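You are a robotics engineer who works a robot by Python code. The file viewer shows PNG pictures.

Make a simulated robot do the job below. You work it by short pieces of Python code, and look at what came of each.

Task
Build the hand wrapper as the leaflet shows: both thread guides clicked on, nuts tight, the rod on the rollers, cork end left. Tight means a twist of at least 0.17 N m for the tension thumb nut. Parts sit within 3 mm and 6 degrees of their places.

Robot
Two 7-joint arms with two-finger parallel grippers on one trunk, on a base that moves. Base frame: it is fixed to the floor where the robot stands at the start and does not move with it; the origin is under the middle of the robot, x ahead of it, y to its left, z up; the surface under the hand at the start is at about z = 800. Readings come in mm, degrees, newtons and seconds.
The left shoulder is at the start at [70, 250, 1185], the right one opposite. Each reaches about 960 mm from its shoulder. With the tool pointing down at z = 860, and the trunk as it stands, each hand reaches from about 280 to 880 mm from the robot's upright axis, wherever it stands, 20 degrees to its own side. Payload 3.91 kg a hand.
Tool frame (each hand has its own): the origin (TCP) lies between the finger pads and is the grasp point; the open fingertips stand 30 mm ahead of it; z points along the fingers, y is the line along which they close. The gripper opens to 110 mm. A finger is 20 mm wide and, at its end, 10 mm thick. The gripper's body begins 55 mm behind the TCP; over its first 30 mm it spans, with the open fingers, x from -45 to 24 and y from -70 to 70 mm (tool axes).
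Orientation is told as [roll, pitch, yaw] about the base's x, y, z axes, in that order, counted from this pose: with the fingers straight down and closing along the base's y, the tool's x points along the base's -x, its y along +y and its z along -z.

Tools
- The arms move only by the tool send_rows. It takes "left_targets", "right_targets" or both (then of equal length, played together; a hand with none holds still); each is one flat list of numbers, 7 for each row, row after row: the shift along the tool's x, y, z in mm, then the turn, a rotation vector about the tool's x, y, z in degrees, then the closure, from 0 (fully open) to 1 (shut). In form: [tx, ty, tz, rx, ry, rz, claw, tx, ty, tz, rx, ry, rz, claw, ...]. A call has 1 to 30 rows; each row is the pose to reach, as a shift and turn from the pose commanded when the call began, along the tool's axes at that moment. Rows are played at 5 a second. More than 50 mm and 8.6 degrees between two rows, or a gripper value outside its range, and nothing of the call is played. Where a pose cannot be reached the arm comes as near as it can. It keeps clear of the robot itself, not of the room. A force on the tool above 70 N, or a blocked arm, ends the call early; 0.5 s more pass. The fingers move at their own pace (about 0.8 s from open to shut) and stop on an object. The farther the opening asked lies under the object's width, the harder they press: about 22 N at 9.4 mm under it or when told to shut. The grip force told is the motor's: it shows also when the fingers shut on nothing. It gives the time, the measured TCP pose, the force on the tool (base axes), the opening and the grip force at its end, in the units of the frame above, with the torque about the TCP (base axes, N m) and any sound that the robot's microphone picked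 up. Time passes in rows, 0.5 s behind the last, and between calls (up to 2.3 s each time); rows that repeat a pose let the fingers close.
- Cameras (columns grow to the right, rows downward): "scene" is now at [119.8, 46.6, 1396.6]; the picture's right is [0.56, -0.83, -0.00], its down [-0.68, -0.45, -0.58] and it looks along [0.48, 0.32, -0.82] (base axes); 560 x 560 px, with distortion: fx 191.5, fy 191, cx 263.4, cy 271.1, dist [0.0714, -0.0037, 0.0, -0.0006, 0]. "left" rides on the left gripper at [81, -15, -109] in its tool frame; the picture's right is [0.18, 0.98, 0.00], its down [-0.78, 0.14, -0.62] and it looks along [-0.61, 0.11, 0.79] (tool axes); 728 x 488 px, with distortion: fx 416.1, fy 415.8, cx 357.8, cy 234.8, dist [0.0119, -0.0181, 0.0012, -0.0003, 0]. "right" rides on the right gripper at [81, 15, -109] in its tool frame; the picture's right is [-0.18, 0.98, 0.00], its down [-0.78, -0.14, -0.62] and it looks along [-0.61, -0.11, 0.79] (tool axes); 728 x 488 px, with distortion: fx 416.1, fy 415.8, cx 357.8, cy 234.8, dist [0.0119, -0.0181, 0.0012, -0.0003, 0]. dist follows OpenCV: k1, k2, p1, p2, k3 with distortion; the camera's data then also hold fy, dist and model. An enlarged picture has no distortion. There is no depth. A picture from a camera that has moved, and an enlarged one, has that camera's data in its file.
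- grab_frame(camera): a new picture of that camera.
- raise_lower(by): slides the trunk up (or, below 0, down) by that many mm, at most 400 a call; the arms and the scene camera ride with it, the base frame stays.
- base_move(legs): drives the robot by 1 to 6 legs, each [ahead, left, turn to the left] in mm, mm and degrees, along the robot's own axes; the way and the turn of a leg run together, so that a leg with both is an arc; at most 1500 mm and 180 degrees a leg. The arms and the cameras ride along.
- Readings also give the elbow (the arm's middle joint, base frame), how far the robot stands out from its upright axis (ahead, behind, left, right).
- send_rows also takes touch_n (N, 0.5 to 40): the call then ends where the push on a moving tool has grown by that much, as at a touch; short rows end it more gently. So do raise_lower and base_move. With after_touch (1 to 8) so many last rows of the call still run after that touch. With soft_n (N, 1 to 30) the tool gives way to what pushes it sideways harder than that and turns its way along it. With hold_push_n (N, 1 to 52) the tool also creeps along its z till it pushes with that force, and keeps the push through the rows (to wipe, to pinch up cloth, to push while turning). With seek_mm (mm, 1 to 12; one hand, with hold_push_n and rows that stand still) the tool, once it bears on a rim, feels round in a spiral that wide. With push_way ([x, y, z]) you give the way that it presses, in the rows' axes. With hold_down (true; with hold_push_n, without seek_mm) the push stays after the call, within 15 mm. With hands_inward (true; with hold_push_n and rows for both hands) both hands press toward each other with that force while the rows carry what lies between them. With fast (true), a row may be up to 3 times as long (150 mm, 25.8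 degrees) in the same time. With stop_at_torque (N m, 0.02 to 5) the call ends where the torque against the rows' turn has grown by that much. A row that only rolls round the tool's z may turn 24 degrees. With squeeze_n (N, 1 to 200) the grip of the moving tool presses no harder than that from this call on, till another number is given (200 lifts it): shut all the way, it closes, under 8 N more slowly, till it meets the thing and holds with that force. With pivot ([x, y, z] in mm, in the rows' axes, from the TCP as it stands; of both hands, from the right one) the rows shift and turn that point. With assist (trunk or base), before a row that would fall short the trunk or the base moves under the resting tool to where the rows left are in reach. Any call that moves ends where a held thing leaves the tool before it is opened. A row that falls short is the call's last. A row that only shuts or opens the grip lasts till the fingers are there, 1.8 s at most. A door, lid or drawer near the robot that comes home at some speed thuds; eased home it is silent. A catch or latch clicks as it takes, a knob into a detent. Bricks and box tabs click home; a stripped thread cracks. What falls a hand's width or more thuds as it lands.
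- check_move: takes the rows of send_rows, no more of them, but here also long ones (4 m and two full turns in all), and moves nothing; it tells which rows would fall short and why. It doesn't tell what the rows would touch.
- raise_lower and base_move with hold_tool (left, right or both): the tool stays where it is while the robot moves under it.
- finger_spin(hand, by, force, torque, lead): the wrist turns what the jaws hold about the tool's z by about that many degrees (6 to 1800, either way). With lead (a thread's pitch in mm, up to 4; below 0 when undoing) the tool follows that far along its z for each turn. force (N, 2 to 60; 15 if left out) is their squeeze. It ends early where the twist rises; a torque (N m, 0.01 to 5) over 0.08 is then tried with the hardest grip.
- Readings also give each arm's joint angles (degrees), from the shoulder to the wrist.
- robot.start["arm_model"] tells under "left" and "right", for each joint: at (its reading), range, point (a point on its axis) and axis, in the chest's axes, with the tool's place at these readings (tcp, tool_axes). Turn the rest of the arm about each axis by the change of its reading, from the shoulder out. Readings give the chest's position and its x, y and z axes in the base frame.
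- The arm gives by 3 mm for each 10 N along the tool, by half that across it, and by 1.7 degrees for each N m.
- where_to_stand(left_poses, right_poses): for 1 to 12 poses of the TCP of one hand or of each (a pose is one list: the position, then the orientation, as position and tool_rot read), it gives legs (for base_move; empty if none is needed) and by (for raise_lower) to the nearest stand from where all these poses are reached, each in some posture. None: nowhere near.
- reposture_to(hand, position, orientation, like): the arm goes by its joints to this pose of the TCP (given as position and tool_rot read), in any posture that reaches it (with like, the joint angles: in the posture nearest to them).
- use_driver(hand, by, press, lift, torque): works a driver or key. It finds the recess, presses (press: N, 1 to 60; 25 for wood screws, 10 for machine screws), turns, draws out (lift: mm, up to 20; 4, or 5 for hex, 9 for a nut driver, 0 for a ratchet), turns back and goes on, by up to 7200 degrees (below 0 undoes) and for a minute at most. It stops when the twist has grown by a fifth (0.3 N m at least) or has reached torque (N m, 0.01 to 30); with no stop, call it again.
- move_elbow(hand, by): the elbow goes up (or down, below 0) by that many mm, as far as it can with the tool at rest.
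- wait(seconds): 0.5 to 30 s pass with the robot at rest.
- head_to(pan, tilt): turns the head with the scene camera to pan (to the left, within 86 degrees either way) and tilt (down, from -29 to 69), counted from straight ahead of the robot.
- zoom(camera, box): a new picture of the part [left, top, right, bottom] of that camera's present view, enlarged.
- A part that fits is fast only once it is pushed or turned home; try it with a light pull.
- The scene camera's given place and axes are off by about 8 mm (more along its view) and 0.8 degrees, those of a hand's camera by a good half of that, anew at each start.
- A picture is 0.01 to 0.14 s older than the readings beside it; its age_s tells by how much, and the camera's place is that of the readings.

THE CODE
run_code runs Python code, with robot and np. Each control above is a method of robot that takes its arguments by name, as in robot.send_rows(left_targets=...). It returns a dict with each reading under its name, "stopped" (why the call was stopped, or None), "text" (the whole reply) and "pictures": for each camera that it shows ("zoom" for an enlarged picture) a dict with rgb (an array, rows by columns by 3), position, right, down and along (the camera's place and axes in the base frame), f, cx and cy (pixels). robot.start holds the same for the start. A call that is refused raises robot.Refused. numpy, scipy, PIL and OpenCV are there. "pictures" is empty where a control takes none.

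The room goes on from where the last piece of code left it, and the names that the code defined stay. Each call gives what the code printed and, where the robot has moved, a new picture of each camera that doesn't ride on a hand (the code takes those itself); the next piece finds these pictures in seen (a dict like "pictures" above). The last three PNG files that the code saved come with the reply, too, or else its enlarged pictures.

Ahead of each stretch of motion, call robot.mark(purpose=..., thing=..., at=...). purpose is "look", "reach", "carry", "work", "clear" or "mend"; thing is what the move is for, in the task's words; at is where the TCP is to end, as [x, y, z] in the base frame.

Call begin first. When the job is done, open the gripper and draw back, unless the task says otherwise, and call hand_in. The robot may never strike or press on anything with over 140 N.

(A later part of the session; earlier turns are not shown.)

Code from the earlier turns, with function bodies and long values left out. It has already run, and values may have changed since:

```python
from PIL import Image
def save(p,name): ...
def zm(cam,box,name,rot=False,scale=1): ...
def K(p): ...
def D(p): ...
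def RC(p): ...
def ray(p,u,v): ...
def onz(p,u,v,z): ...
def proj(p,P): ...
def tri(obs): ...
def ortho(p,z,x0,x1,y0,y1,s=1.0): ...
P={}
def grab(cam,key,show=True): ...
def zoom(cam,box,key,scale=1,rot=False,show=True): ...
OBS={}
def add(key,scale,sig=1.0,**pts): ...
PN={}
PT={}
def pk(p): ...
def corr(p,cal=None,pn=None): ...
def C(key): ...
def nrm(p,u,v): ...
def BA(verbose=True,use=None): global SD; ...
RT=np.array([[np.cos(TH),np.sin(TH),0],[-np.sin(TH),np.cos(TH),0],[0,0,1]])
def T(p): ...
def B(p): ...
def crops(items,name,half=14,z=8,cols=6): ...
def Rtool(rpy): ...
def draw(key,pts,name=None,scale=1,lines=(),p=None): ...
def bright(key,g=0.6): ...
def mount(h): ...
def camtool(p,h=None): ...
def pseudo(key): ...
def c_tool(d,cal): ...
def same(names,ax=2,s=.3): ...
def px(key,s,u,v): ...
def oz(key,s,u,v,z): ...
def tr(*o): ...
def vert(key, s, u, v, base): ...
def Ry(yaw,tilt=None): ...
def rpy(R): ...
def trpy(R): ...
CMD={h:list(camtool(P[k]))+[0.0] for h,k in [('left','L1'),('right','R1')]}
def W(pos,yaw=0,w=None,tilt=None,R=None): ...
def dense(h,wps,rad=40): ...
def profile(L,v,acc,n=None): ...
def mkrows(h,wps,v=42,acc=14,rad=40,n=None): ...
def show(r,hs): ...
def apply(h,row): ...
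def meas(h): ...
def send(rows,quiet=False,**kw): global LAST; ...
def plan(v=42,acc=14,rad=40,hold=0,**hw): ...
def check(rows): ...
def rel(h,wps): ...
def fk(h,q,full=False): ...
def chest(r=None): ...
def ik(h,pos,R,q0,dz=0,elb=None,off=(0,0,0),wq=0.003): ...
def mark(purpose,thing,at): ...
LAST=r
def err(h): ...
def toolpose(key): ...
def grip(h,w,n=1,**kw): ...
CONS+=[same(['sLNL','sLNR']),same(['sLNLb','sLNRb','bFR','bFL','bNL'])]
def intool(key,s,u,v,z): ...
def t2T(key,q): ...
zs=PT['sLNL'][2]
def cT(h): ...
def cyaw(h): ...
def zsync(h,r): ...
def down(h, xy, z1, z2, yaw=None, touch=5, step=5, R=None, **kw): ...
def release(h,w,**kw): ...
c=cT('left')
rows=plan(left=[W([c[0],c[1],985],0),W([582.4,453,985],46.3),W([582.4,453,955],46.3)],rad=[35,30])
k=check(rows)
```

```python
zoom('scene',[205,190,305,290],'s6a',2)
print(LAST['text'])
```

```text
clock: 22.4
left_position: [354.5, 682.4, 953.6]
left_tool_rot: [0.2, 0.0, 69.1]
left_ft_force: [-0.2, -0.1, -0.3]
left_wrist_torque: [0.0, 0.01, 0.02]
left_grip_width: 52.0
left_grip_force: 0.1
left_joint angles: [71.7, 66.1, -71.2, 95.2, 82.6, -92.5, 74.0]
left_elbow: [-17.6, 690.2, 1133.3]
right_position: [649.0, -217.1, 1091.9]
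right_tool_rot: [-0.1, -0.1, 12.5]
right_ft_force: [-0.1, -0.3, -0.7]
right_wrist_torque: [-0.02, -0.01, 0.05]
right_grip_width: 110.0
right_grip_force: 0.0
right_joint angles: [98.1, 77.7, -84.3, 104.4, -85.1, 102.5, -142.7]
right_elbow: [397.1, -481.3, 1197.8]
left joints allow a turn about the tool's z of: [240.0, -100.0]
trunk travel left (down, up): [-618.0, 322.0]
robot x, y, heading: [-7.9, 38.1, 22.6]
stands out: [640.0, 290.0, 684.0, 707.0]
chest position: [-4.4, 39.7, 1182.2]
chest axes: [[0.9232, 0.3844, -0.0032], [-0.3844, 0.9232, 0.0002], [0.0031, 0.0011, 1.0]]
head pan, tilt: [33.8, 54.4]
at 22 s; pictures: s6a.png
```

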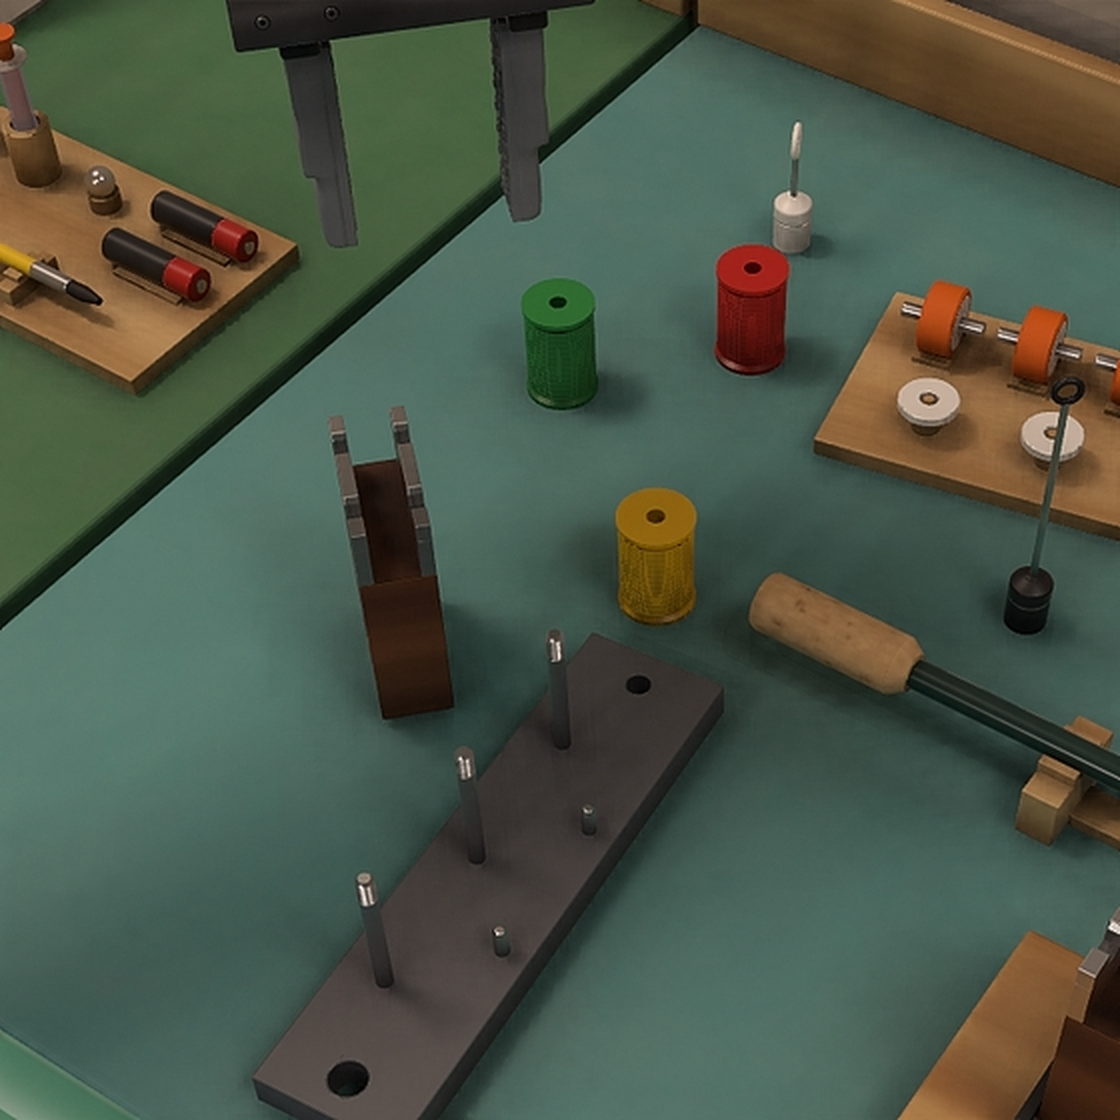

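```python
add('s6a',2,0.7,yel=(656,516),red=(752,268),grn=(557,302),w1=(928,398),hS=(638,684),stA=(364,877),stB=(464,751),stC=(554,634),pinAB=(499,931),pinBC=(587,808))
add('L6',1,0.5,red=(114,140))
names=BA()
a,b=oz('s6a',2,383,719,802.5),oz('s6a',2,454,708,802.5); print(a,b,np.linalg.norm(a-b))
pr=[oz('s6a',2,*uv,893.3) for uv in [(355,526),(421,516),(336,424),(398,414)]]; print(np.array(pr),np.mean(pr,0))
d=pr[2]+pr[3]-pr[0]-pr[1]; print(np.degrees(np.arctan2(d[1],d[0])))
print(oz('L6',1,513,5,893.3))
for n in ['stB','stC','yel','plFL','sLNL','sLNLb']: print(n,T(PT[n]))
```

```text
scene [-0.11 -0.38  0.29 -2.68  8.57 -0.51] -0.0 +- [0.12 0.13 0.09 1.48 1.29 1.41]
left [-0.19 -0.02  0.27  0.54  0.49  9.55] 0.0002 +- [0.11 0.08 0.07 0.48 0.68 1.07]
right [ 0.03 -0.25 -0.28  5.59  0.99  0.5 ] -0.0001 +- [0.14 0.12 0.09 0.59 0.77 1.14]
rms 0.44 pose noise rms [0.02 0.03 0.02 0.15 0.16 0.09]
[471.7  404.48 802.5 ] [489.71 386.33 802.5 ] 25.571851109720164
[[476.01 406.36 893.3 ]
 [491.32 391.19 893.3 ]
 [510.43 441.64 893.3 ]
 [525.74 427.12 893.3 ]] [500.87 416.58 893.3 ]
45.97007225481622
[512.36 442.82 893.3 ]
stB [433.91 333.8  870.08]
stC [489.5  338.42 870.23]
yel [575.76 356.26 842.58]
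plFL [537.97 358.94 814.2 ]
sLNL [430.18 133.27 837.9 ]
sLNLb [429.97 133.17 823.93]
at 22 s; pictures: none, as the robot has not moved
```

```python
rows=plan(left=[W([499.5,416.5,945],45.9)])
mark('reach','upright',[501,417,880])
r=send(rows)
grab('left','L7'); zoom('left',[250,0,480,200],'l7a',1.5)
```

```text
left pos [498.2 416.7 945. ] rot [ 0.2  0.1 45.8] cmd [499.5 416.5 945. ] F [-0.6  0.  -0.4] M [-0.01 -0.01 -0.01] w 52.0 0.0 J [ 67  74 -71 113  83 -90  84] elb [ 193  628 1138]
t 23.8 stopped: None chest z 1182.2 {"left joints allow a turn about the tool's z of": [250.0, -80.0]}
  camTCP [501.4 413.7 945. ] [ 0.18 -0.02 45.75]
at 24 s; pictures: scene, L7.png, l7a.png
```

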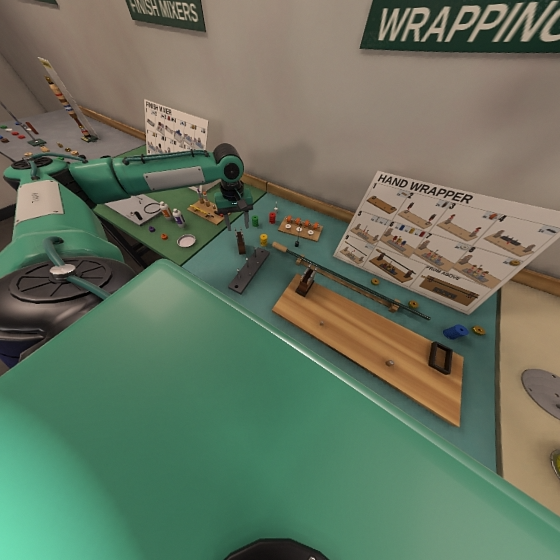

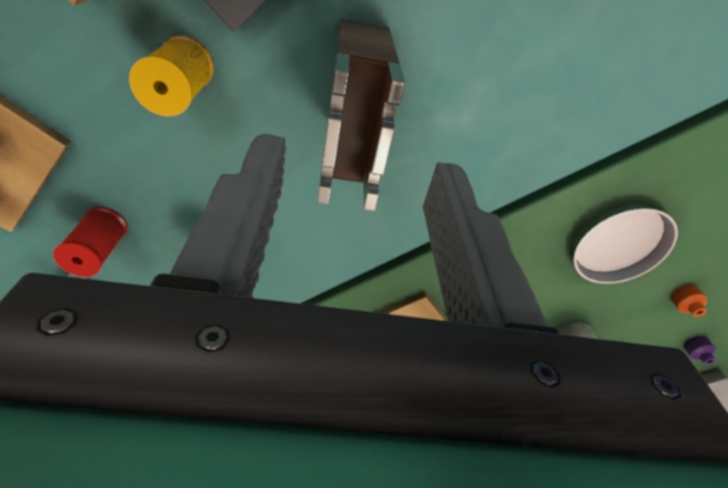

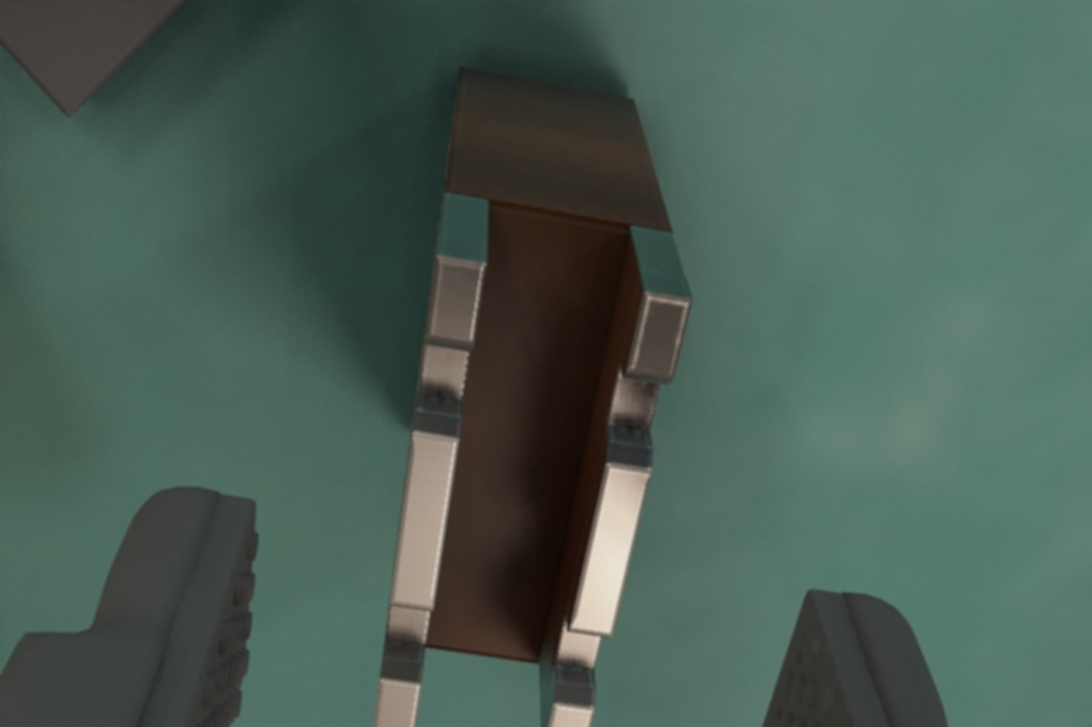

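```python
add('L7',1,0.5,yel=(161,88),red=(77,261))
add('l7a',1.5,1.5,plFL=(69,115),U2pNR=(456,302),U2pNL=(657,336),U2bR=(460,68),U2bL=(634,99))
add('s6a',2,1,U2pNL=(355,526),U2pNR=(421,516),U2bL=(383,719),U2bR=(454,708),U2pFL=(336,424),U2pFR=(398,414))
add('L7',1,0.7,U2pFR=(324,196),U2pFL=(371,202))
CONS+=[same(['U1pFR','U2pFR','U2pFL','U2pNR','U2pNL']),same(['U1nr','U2bL','U2bR'])]
names=BA()
for k in ['L2','L3','L4','L5','L6','L7']: print(k,PN[pk(P[k])])
t,R=toolpose('L7'); print(T(t),trpy(R))
q=np.array([R.T@(PT[n]-t) for n in ['U2pNR','U2pNL','U2pFR','U2pFL']]); print(q,q.mean(0)); d=q[0]+q[1]-q[2]-q[3]; print(np.degrees(np.arctan2(d[1],d[0])))
print([R.T@(PT[n]-t) for n in ['U2bR','U2bL']])
print(T(np.mean([PT[n] for n in ['U2pNR','U2pNL','U2pFR','U2pFL']],0)))
```

```text
scene [-0.12 -0.36  0.3  -2.41  8.43  0.51] -0.0 +- [0.11 0.13 0.09 1.44 1.26 1.34]
left [-0.15 -0.04  0.27  0.51  0.77 10.28] 0.0004 +- [0.11 0.08 0.07 0.44 0.66 1.01]
right [ 0.04 -0.26 -0.28  5.68  1.04  1.23] -0.0 +- [0.14 0.12 0.09 0.59 0.77 1.09]
rms 0.43 pose noise rms [0.03 0.04 0.02 0.2  0.23 0.11]
L2 [-0.01  0.   -0.01 -0.09 -0.22 -0.14]
L3 [-0.01 -0.01 -0.02  0.09 -0.03  0.04]
L4 [ 0.05 -0.06 -0.01 -0.08 -0.22  0.05]
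L5 [-0.02 -0.01  0.03  0.13  0.19  0.2 ]
L6 [ 0.06 -0.04  0.02 -0.23 -0.54 -0.25]
L7 [-0.03  0.05 -0.01  0.57  0.55 -0.02]
[501.05 414.48 945.38] [ 0.22 -0.05 45.79]
[[ 23.62 -10.15  52.47]
 [ 23.75  10.59  52.55]
 [-26.    -9.84  52.52]
 [-25.6   11.06  52.6 ]] [-1.06  0.42 52.53]
-0.4522261293769818
[array([ 27.36, -12.91, 143.36]), array([ 27.68,  12.94, 143.41])]
[501.38 415.7  892.85]
at 24 s; pictures: none, as the robot has not moved
```

```python
def Trel(h,q): return T(CMD[h][0]+CMD[h][1]@np.array(q,float))
g=Trel('left',[-1.0,0.4,65]); print(g)
r=send(plan(left=[W(g,46.2)],v=25,acc=10))
r=grip('left',0)
assert 24<r['left_grip_width']<27
c=cT('left')
rows=plan(left=[W([c[0],c[1],1015],40),W([463,100,1020],0),W([462,-264.5,1000],0),W([462,-264.5,945],0)],rad=[60,60,35])
k=check(rows); print(len(rows['left']),k)
```

```text
[499.91 417.5  880.  ]
left pos [499.3 416.4 880.3] rot [ 0.4 -0.  46.2] cmd [499.9 417.5 880. ] F [ 0.4 -0.2 -0.2] M [ 0.01 -0.01  0.  ] w 52.0 0.1 J [ 64  73 -76 111  79 -83  84] elb [ 199  625 1125]
t 25.4 stopped: None chest z 1181.0 {"left joints allow a turn about the tool's z of": [250.0, -90.0]}
  camTCP [501.1 413.4 881.9] [ 0.31  0.15 46.21]
left pos [501.  417.3 881.3] rot [-0.1  0.3 46.3] cmd [499.9 417.5 880. ] F [-0.6  0.3  2. ] M [ 0.02 -0.03 -0.05] w 25.9 22.0 J [ 64  73 -76 111  79 -82  84] elb [ 196  628 1126]
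t 25.9 stopped: None chest z 1181.0 {"left joints allow a turn about the tool's z of": [250.0, -90.0]}
  camTCP [501.8 414.5 881.7] [-0.12  0.37 46.2 ]
22 every row is in reach
at 26 s; pictures: scene
```

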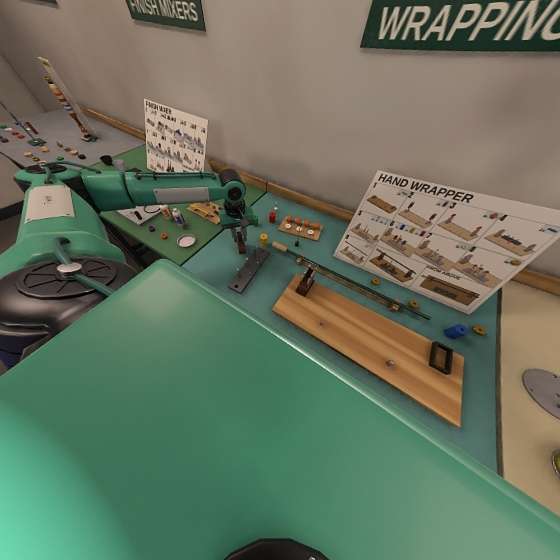

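```python
mark('carry','upright',[463,-265,903])
r=send(rows)
grab('left','L8'); zoom('left',[230,0,500,200],'l8a',1.5)
```

```text
left pos [ 461.2 -266.2  943.7] rot [ 0.  -0.1  0.1] cmd [ 462.  -264.5  945. ] F [-0.2 -0.3 -1.5] M [-0.01 -0.02 -0.01] w 25.9 22.1 J [ 80 -18 -87  73  79 -93  91] elb [ 442  109 1120]
t 30.9 stopped: None chest z 1180.7 {"left joints allow a turn about the tool's z of": [260.0, -80.0]}
  camTCP [ 462.8 -267.4  944.1] [-0.04 -0.12  0.2 ]
at 31 s; pictures: scene, L8.png, l8a.png
```

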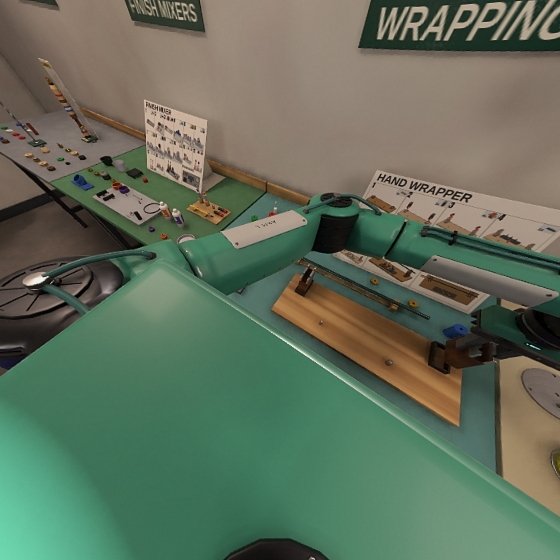

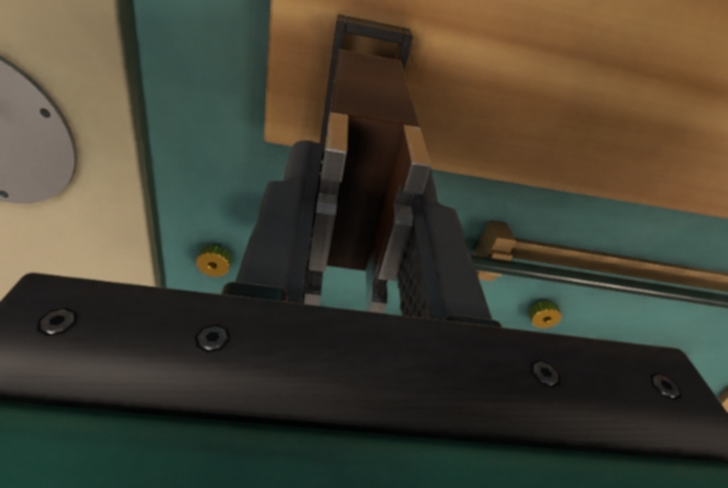

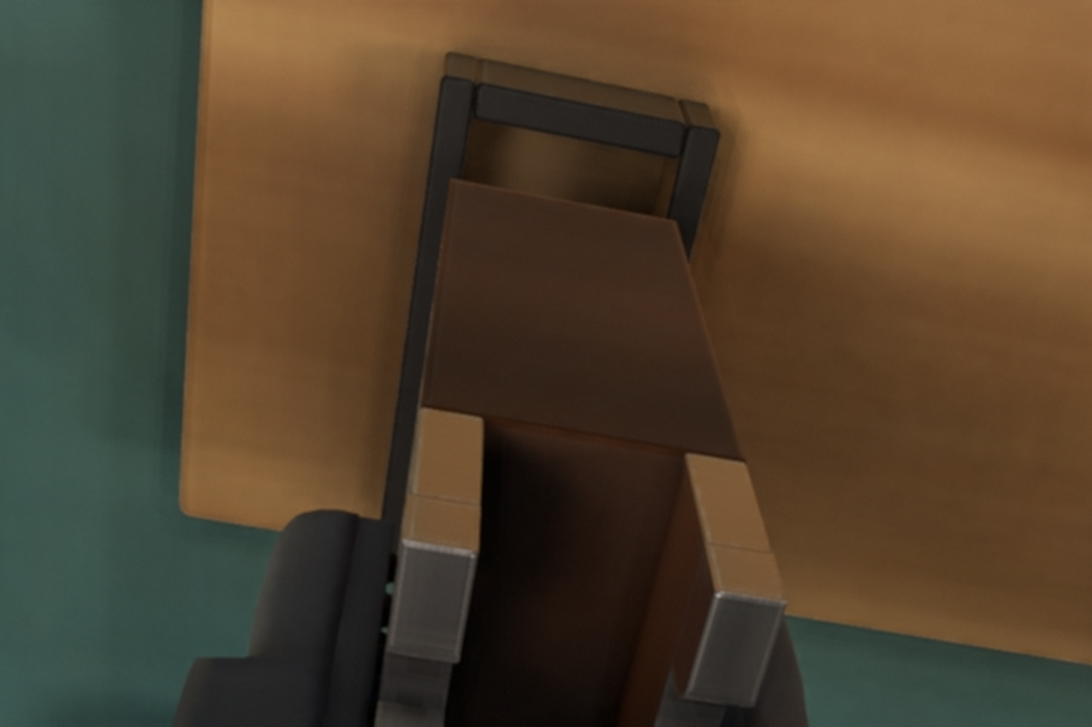

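```python
add('l8a',1.5,1.5,sRNL=(720,130),sRNR=(441,76),sRNLb=(709,103),sRNRb=(446,51),bFR=(179,515))
add('s1e',2,1,sRNL=(558,686),sRNR=(695,758),sRNLb=(525,692),sRNRb=(657,767))
add('L8',1,0.5,n3=(213,265),n2=(547,319))
CONS+=[same(['sLNL','sRNL','sRNR']),same(['sLNLb','sRNLb','sRNRb'])]
names=BA()
for n in ['sLNL','sLNR','sLNLb','sRNL','sRNR','sRNLb','sRNRb','bFR','n2','n3']: print(n,T(PT[n]),SD[n])
t,R=toolpose('L8'); print(T(t),trpy(R),PN[pk(P['L8'])])
a,b=intool('l8a',1.5,451,179,78.8),intool('l8a',1.5,677,220,78.8); print(a,b,t2T('L8',a),t2T('L8',b))
zs=PT['sRNL'][2]
print(oz('l8a',1.5,472,119,zs),oz('l8a',1.5,680,157,zs),oz('l8a',1.5,383,510,zs), oz('l8a',1.5,790,617,824),oz('l8a',1.5,1090,661,824))
print(intool('l8a',1.5,404,540,-12),intool('l8a',1.5,786,599,-12),intool('l4a',1.5,399,563,-12.4),intool('l4a',1.5,785,620,-12.4))
```

```text
scene [-0.13 -0.28  0.29 -3.25  8.46  0.2 ] 0.0002 +- [0.11 0.12 0.08 1.31 1.26 1.27]
left [-0.16 -0.15  0.24  0.71  0.64 10.15] 0.0004 +- [0.11 0.08 0.06 0.44 0.65 1.01]
right [ 0.04 -0.26 -0.31  5.64  1.13  0.81] -0.0003 +- [0.13 0.11 0.09 0.59 0.77 1.09]
rms 14.24 pose noise rms [0.03 0.04 0.03 0.21 0.26 0.28]
  out R1 n3 [-1.97 -2.39]
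  out s1e n2 [-1.46 -2.57]
  out L8 n2 [-251.31  -67.26]
sLNL [430.69 132.99 837.53] [0.57 0.56 1.32]
sLNR [430.87  97.25 837.47] [0.61 0.5  1.36]
sLNLb [430.63 132.95 822.97] [0.57 0.54 1.28]
sRNL [ 429.34 -247.63  837.56] [0.76 0.68 1.31]
sRNR [ 429.56 -283.14  837.58] [0.79 0.7  1.32]
sRNLb [ 429.42 -247.49  822.93] [0.78 0.69 1.3 ]
sRNRb [ 429.39 -283.06  822.91] [0.79 0.71 1.3 ]
bFR [ 501.58 -314.6   823.  ] [0.89 0.76 1.3 ]
n2 [ 604.69 -192.24  816.02] [1.14 0.78 1.48]
n3 [ 613.61 -348.89  815.25] [1.25 0.84 1.45]
[ 462.8  -267.51  942.91] [-0.09 -0.05  0.2 ] [ 0.08 -0.04 -0.02  0.01 -0.52  0.9 ]
[ 28.5  -12.42  78.8 ] [28.63 13.56 78.8 ] [ 434.41 -280.15  864.11] [ 434.19 -254.18  864.07]
[ 433.68 -278.59  837.56] [ 433.37 -251.79  837.56] [ 488.35 -283.09  837.56] [ 501.85 -214.98  824.  ] [ 500.94 -162.98  824.  ]
[ 29.34 -12.37 -12.  ] [ 29.5   13.07 -12.  ] [ 27.88 -12.48 -12.4 ] [ 28.19  13.33 -12.4 ]
at 31 s; pictures: none, as the robot has not moved
```

```python
del OBS[('L8','n2')]; add('L8',1,0.5,n1=(547,319)); PN.clear()
names=BA()
for n in ['sLNL','sLNR','sLNLb','sRNL','sRNR','sRNLb','sRNRb','bFR','n1','n2','n3']: print(n,T(PT[n]),SD[n])
t,R=toolpose('L8'); print(T(t),trpy(R),PN[pk(P['L8'])])
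a,b=intool('l8a',1.5,451,179,78.8),intool('l8a',1.5,677,220,78.8); print(a,b,t2T('L8',a),t2T('L8',b))
zs=PT['sRNL'][2]
print(oz('l8a',1.5,472,119,zs),oz('l8a',1.5,680,157,zs),oz('l8a',1.5,383,510,zs), oz('l8a',1.5,790,617,824),oz('l8a',1.5,1090,661,824))
```

```text
scene [-0.13 -0.35  0.28 -2.49  8.37  0.38] 0.0 +- [0.11 0.12 0.08 1.27 1.25 1.27]
left [-0.17 -0.05  0.26  0.56  0.66 10.29] 0.0003 +- [0.1  0.07 0.06 0.43 0.65 1.01]
right [-0.   -0.24 -0.32  5.58  1.01  1.23] 0.0 +- [0.13 0.11 0.09 0.58 0.77 1.08]
rms 0.44 pose noise rms [0.02 0.04 0.02 0.2  0.23 0.11]
sLNL [430.63 133.02 837.88] [0.56 0.55 1.31]
sLNR [430.81  97.4  837.81] [0.6  0.5  1.34]
sLNLb [430.6  133.04 823.17] [0.56 0.54 1.27]
sRNL [ 429.48 -247.03  837.94] [0.71 0.65 1.3 ]
sRNR [ 429.72 -282.6   837.94] [0.74 0.66 1.31]
sRNLb [ 429.59 -246.86  823.21] [0.72 0.66 1.28]
sRNRb [ 429.57 -282.51  823.16] [0.75 0.67 1.29]
bFR [ 502.03 -314.15  823.11] [0.87 0.72 1.28]
n1 [629.12 -74.31 812.67] [0.8  0.67 1.29]
n2 [ 606.51 -193.93  812.72] [0.99 0.7  1.34]
n3 [ 616.14 -349.66  812.71] [1.09 0.8  1.33]
[ 462.65 -267.34  943.93] [-0.02 -0.11  0.18] [ 0.01 -0.    0.03  0.13 -0.15  0.02]
[ 28.42 -12.23  78.8 ] [28.57 13.73 78.8 ] [ 434.41 -279.69  865.09] [ 434.19 -253.72  865.07]
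[ 433.85 -278.04  837.94] [ 433.53 -251.17  837.94] [ 488.67 -282.53  837.94] [ 502.47 -214.02  824.  ] [ 501.6  -161.69  824.  ]
at 31 s; pictures: none, as the robot has not moved
```

```python
c=cT('left')
r=down('left',c[:2]+[0.3,2.1],930,899,yaw=-0.1)
grab('left','L9',False); zoom('left',[290,10,450,130],'l9a',1.2)
```

```text
left pos [ 462.2 -264.3  916.8] rot [-0.   0.4 -0.3] cmd [ 462.3 -262.4  899. ] F [-3.2 -0.6 -1.7] M [-0.05  0.24  0.01] w 25.9 22.1 J [ 78 -18 -88  72  78 -91  89] elb [ 440  109 1103]
t 33.0 stopped: stopped in row 8 (left hand): the force on the tool changed by as much as was asked; the commanded pose now lies on the row's line, as far along as the tool got chest z 1180.7 {"left joints allow a turn about the tool's z of": [260.0, -80.0], 'stopped in row 8 (left hand)': "the force on the tool changed by as much as was asked; the commanded pose now lies on the row's line, as far along as the tool got"}
  camTCP [ 463.6 -264.6  916.9] [ 0.03  0.37 -0.22]
at 33 s; pictures: scene, l9a.png
```

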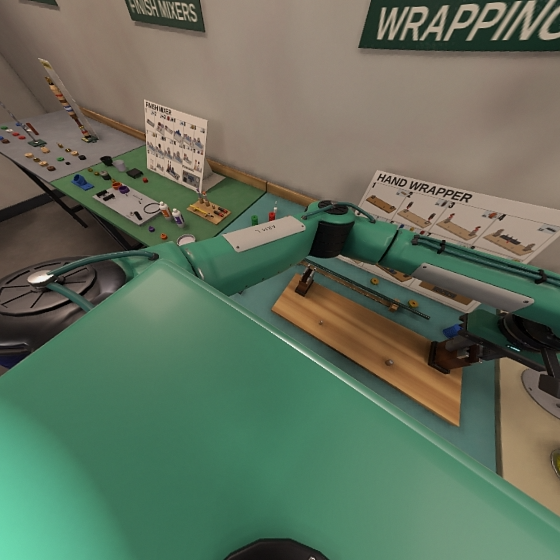

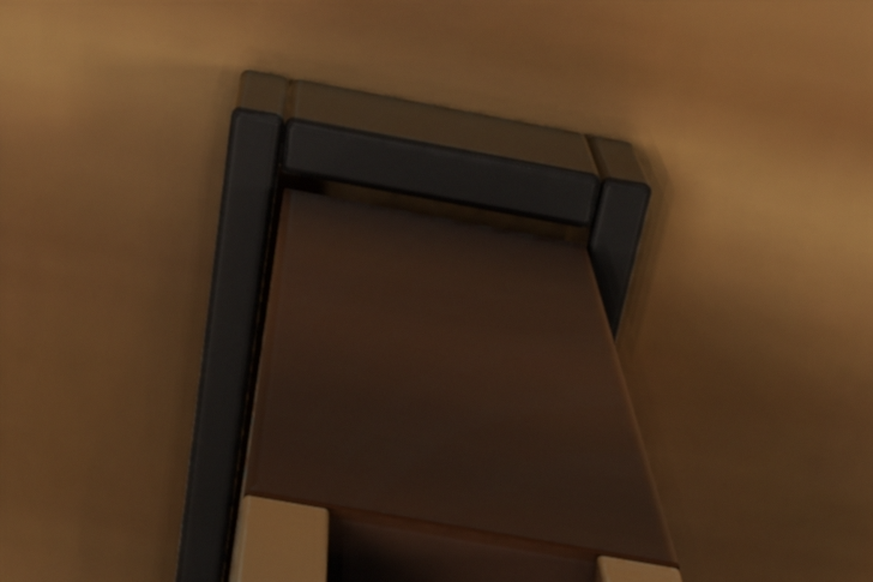

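```python
c=cT('left'); print(c)
r=down('left',c[:2]+[-1.1,0],c[2]-0.5,899,touch=7)
grab('left','L10',False); zoom('left',[290,10,450,130],'l10a',1.2)
```

```text
[ 462.3  -262.4   916.58]
left pos [ 460.9 -265.   903.6] rot [ 0.1  0.  -0.3] cmd [ 461.2 -262.4  899. ] F [-0.1  0.5  0.7] M [0.   0.03 0.  ] w 25.9 21.9 J [ 77 -18 -89  72  77 -90  89] elb [ 437  112 1097]
t 34.7 stopped: stopped in row 4 (left hand): the force on the tool changed by as much as was asked; the commanded pose now lies on the row's line, as far along as the tool got chest z 1180.7 {"left joints allow a turn about the tool's z of": [260.0, -80.0], 'stopped in row 4 (left hand)': "the force on the tool changed by as much as was asked; the commanded pose now lies on the row's line, as far along as the tool got"}
  camTCP [ 462.  -266.1  904. ] [ 0.1   0.1  -0.35]
at 35 s; pictures: scene, l10a.png
```

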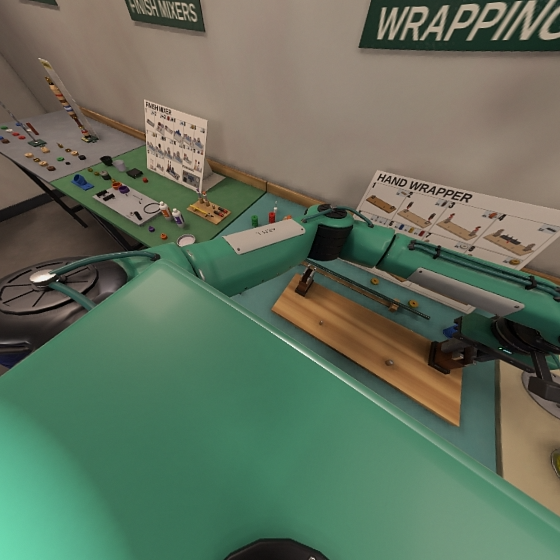

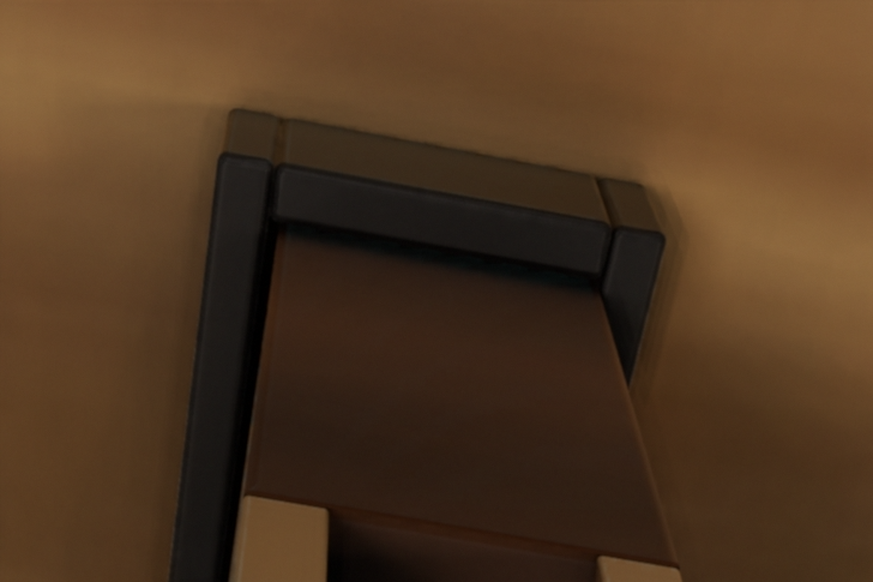

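```python
for nm,uv,z in [('prongNR end',(468,222),893.3),('mid start',(455,320),891.3),('mid end',(431,507),891.3),('prongF start',(420,588),893.3),('plate in',(502,139),893.3),('plate out',(457,133),893.3),('L plate in',(661,170),893.3),('L plate out',(706,175),893.3)]:
    X=oz('l2a',1.5,*uv,z); a=np.radians(-11.4); d=X[:2]-[412.6,398.85]; print(nm,np.round([d@[np.cos(a),np.sin(a)],d@[-np.sin(a),np.cos(a)]],1))
zoom('scene',[280,205,330,250],'s10a',2)
zoom('scene',[290,255,330,300],'s10b',1.5)
```

```text
prongNR end [-20.3 -10.4]
mid start [ -9.7 -10.4]
mid end [ 11.4 -10.3]
prongF start [ 20.5 -10.4]
plate in [-28.7  -8.2]
plate out [-28.5 -12.7]
L plate in [-28.4   8.3]
L plate out [-28.7  12.9]
at 35 s; pictures: s10a.png, s10b.png
```

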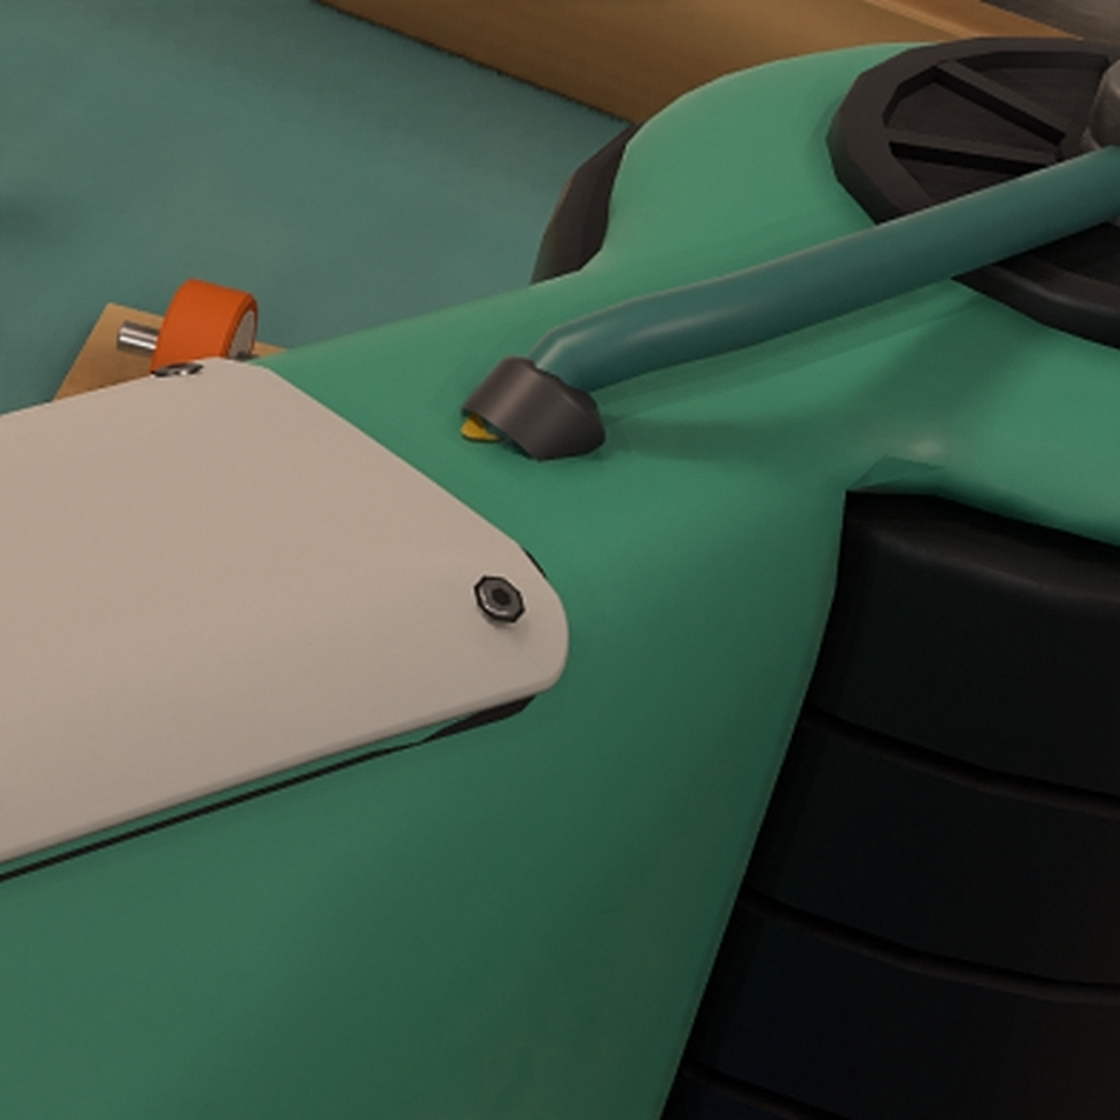

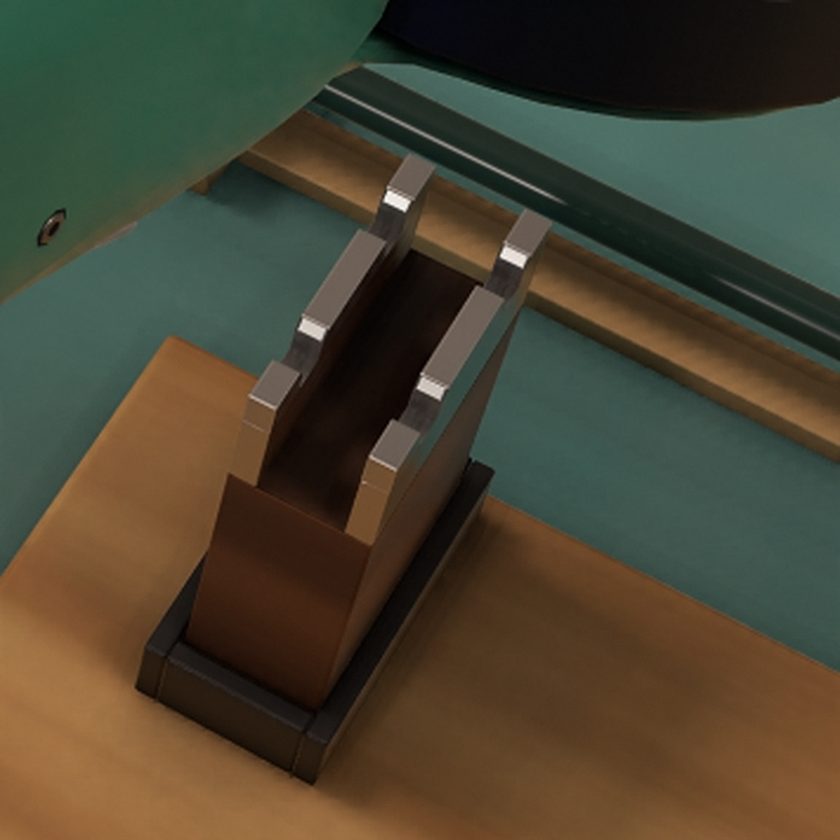

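```python
a,ra=tr(('s1c',2,498,312),('rf2',1.5,994,405)); b,rb=tr(('s1c',2,586,336),('rf2',1.5,858,441)); print(a,ra,b,rb,np.linalg.norm(a-b))
za=(a[2]+b[2])/2
ends=[((391,284),(478,308)),((498,312),(586,336)),((606,342),(697,365)),((717,372),(810,398))]
for e in ends:
    p,q=oz('s1c',2,*e[0],za),oz('s1c',2,*e[1],za); d=p-q; print((p+q)/2,np.linalg.norm(d).round(1),np.degrees(np.arctan2(-d[0],d[1])).round(1))
for uv in [(292,432),(781,572),(848,391),(383,266)]: print(oz('s1c',2,*uv,808.5))
print('gS',oz('s1c',2,266,212,802.5),'gT',oz('s1c',2,526,628,802.5))
def cylx(c,axis,r,half):
    axis=np.array(axis,float); axis/=np.linalg.norm(axis); e1=np.cross(axis,[0,0,1.]) if abs(axis[2])<.9 else np.array([1.,0,0]); e1/=np.linalg.norm(e1); e2=np.cross(axis,e1)
    t=np.linspace(0,2*np.pi,41)[:,None]
    return [np.array([B(x) for x in np.array(c)+s*half*axis+r*(np.cos(t)*e1+np.sin(t)*e2)]) for s in(-1,1)]
c=(a+b)/2; ax=a-b
L=cylx(c,ax,13,6.5)+cylx(c,ax,2.5,18)
im=draw('rf2',[],'t1',lines=L,scale=3); Image.fromarray(im[650:1050,1600:2150]).resize((1100,800)).save('t1.png')
im=draw('s1c',[],'t2',lines=L,scale=4); Image.fromarray(im[480:820,900:1300]).resize((1000,850)).save('t2.png')
```

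```text
[749.33 308.44 825.64] [0.57 0.57] [758.65 277.43 821.76] [0.12 0.12] 32.61222549372287
[746.11 331.98 823.7 ] 32.9 9.8
[753.74 292.77 823.7 ] 32.5 10.0
[760.88 253.45 823.7 ] 32.6 11.6
[767.41 213.86 823.7 ] 32.9 9.5
[672.61 346.01 808.5 ]
[704.11 174.66 808.5 ]
[798.4 192.  808.5]
[767.39 363.91 808.5 ]
gS [777.18 420.62 802.5 ] gT [640.53 235.69 802.5 ]
at 35 s; pictures: t1.png, t2.png
```

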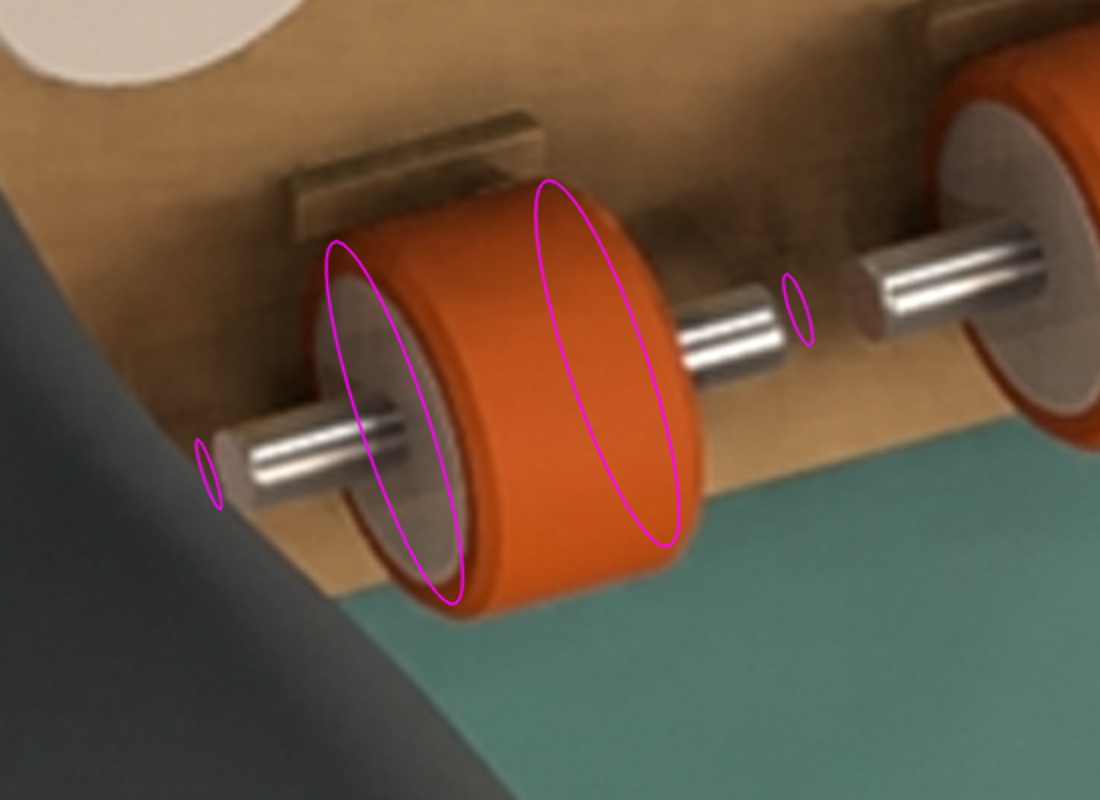

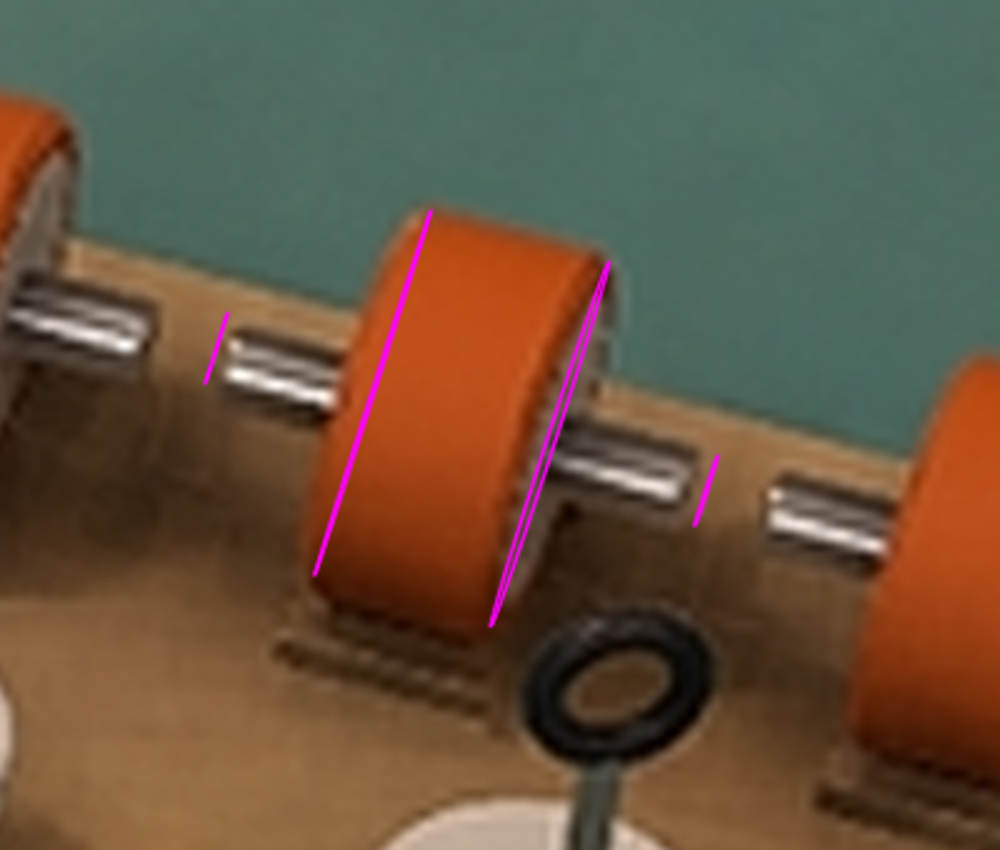

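```python
bl=oz('s1c',2,972,765,803); br=oz('s1e',2,850,260,803); print(bl,br)
d=(bl-br)[:2]; d/=np.linalg.norm(d)
def onplane(key,s,u,v,p0,n):
    p,uu,vv=px(key,s,u,v); dd=RT@ray(p,uu,vv); o=T(p['position']); n=np.array(n,float); return o+dd*((np.array(p0)-o)@n)/(dd@n)
print('top left',onplane('s1f',2,283,388,bl,[d[0],d[1],0]), onplane('S0',1,266,159,bl,[d[0],d[1],0]))
print('tall guide ring',tr(('s1c',2,574,377),('rf2',1.5,941,233)),'cap top',tr(('s1c',2,535,578),('rf2',1.5,768,69)))
print('short ring',tr(('s1c',2,272,99),('L6',1,68,231)),'cap top',tr(('s1c',2,268,158),('L6',1,88,208)))
rows=plan(left=[W([461,-262,985],0),W([520,100,1000],5),W([735,332,975],10),W([745,333,900],10,25)],rad=[35,80,40])
print(len(rows['left']),check(rows))
```

```text
[665.37  90.23 803.  ] [ 661.01 -329.78  803.  ]
top left [ 799.64   88.84 1044.49] [ 805.98   88.77 1064.66]
tall guide ring (array([641.14, 236.32, 909.9 ]), array([0.26, 0.26])) cap top (array([641.36, 236.24, 825.05]), array([0., 0.]))
short ring (array([781.91, 423.21, 849.09]), array([0.29, 0.29])) cap top (array([781.54, 423.13, 823.91]), array([0.61, 0.61]))
22 every row is in reach
at 35 s; pictures: scene
```

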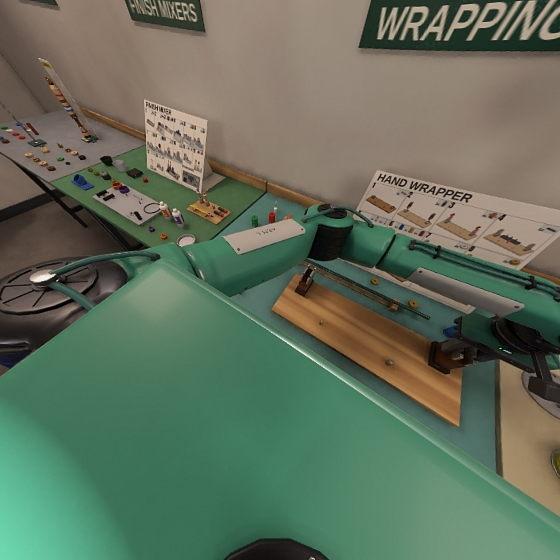

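```python
def go(h,wps,purpose=None,thing=None,at=None,**kw):
    pk_={k:kw.pop(k) for k in ['v','acc','rad','hold'] if k in kw}
    rows=plan(**pk_,**{h:wps}); k=check(rows)
    assert 'every row' in k,k
    if purpose: mark(purpose,thing,T(wps[-1][0]) if at is None else at)
    return send(rows,**kw)
release('left',46,thing='upright')
c=cT('left')
r=go('left',[W([c[0],c[1],985],0,46),W([520,100,995],5,35),W([735,332,975],10,26),W([745,333.5,895],10,26)],'reach','roller',[746,332,859],rad=[35,80,40])
grab('left','L11'); zoom('left',[260,20,460,200],'l11a',1.5)
```

```text
left pos [ 460.8 -262.3  904.9] rot [ 0.1  0.1 -0.3] cmd [ 461.2 -262.4  903.6] F [-0.6  0.3 -0.2] M [0.02 0.04 0.04] w 46.0 0.0 J [ 77 -18 -89  72  77 -90  89] elb [ 436  111 1097]
t 35.9 stopped: None chest z 1180.7 {"left joints allow a turn about the tool's z of": [260.0, -80.0]}
  camTCP [ 462.  -264.6  904.1] [ 0.1   0.16 -0.29]
left pos [746.5 334.2 895. ] rot [0.3 0.2 9.8] cmd [745.  333.5 895. ] F [-0.1 -0.9  0.2] M [ 0.01 -0.02 -0.01] w 26.0 0.0 J [ 77  36 -79  61  79 -87  34] elb [ 400  470 1111]
t 40.8 stopped: None chest z 1181.8 {"left joints allow a turn about the tool's z of": [200.0, -140.0]}
  camTCP [746.6 333.  895.8] [0.27 0.14 9.87]
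at 41 s; pictures: scene, L11.png, l11a.png
```

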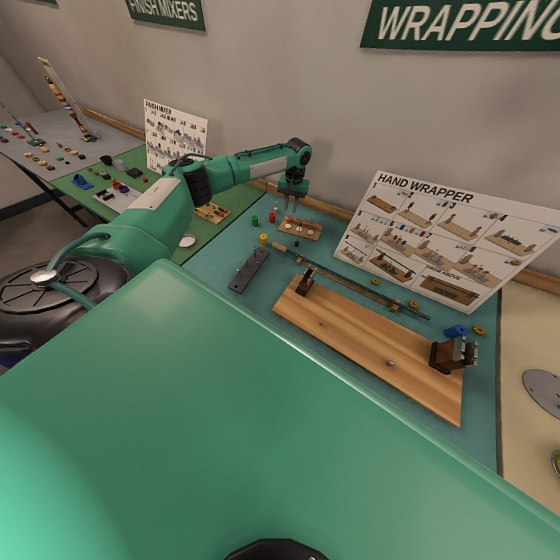

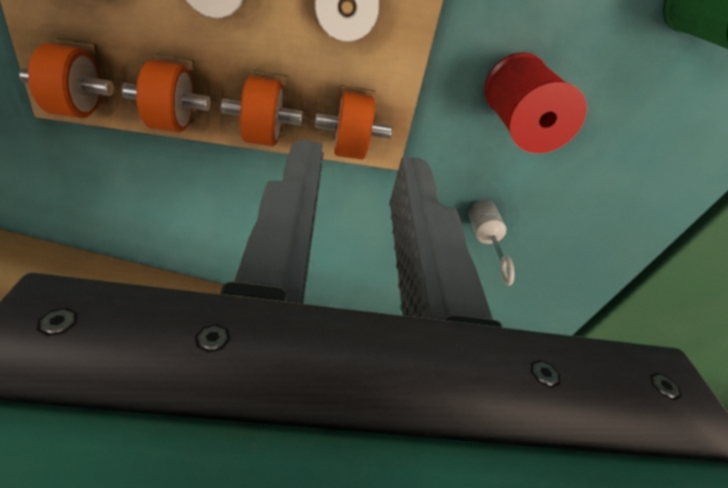

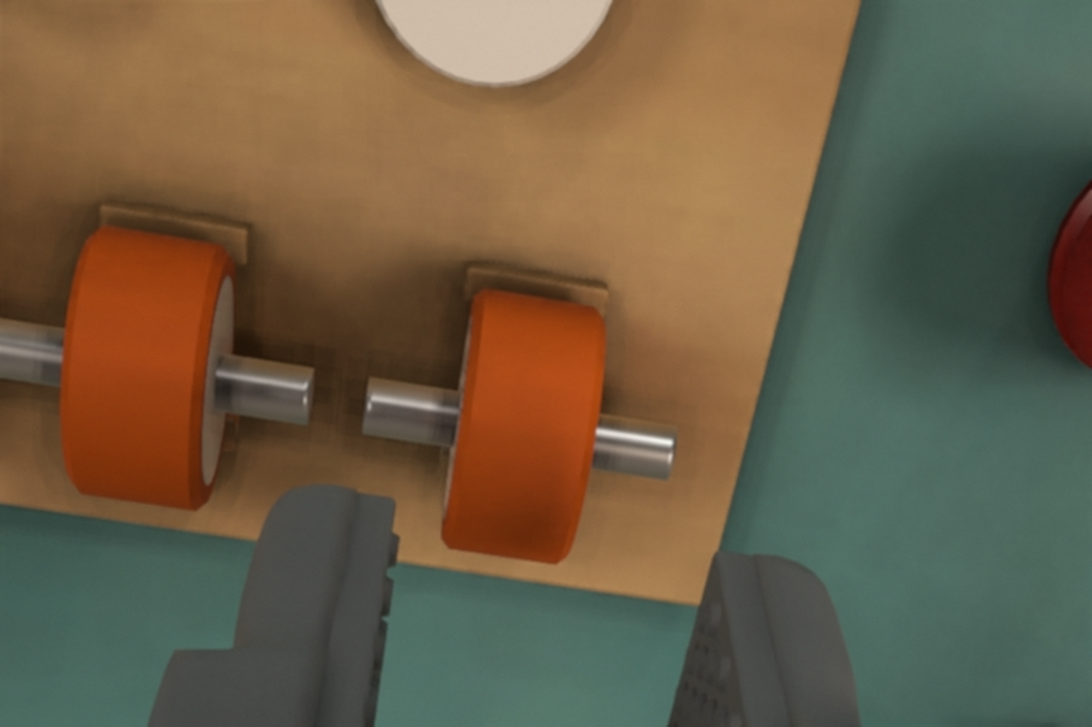

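```python
zoom('left',[10,20,250,160],'l11b',1.5)
zoom('left',[440,180,560,300],'l11c',1.2)
zoom('scene',[415,320,495,400],'s11a',1.5)
```

```text
at 41 s; pictures: l11b.png, l11c.png, s11a.png
```

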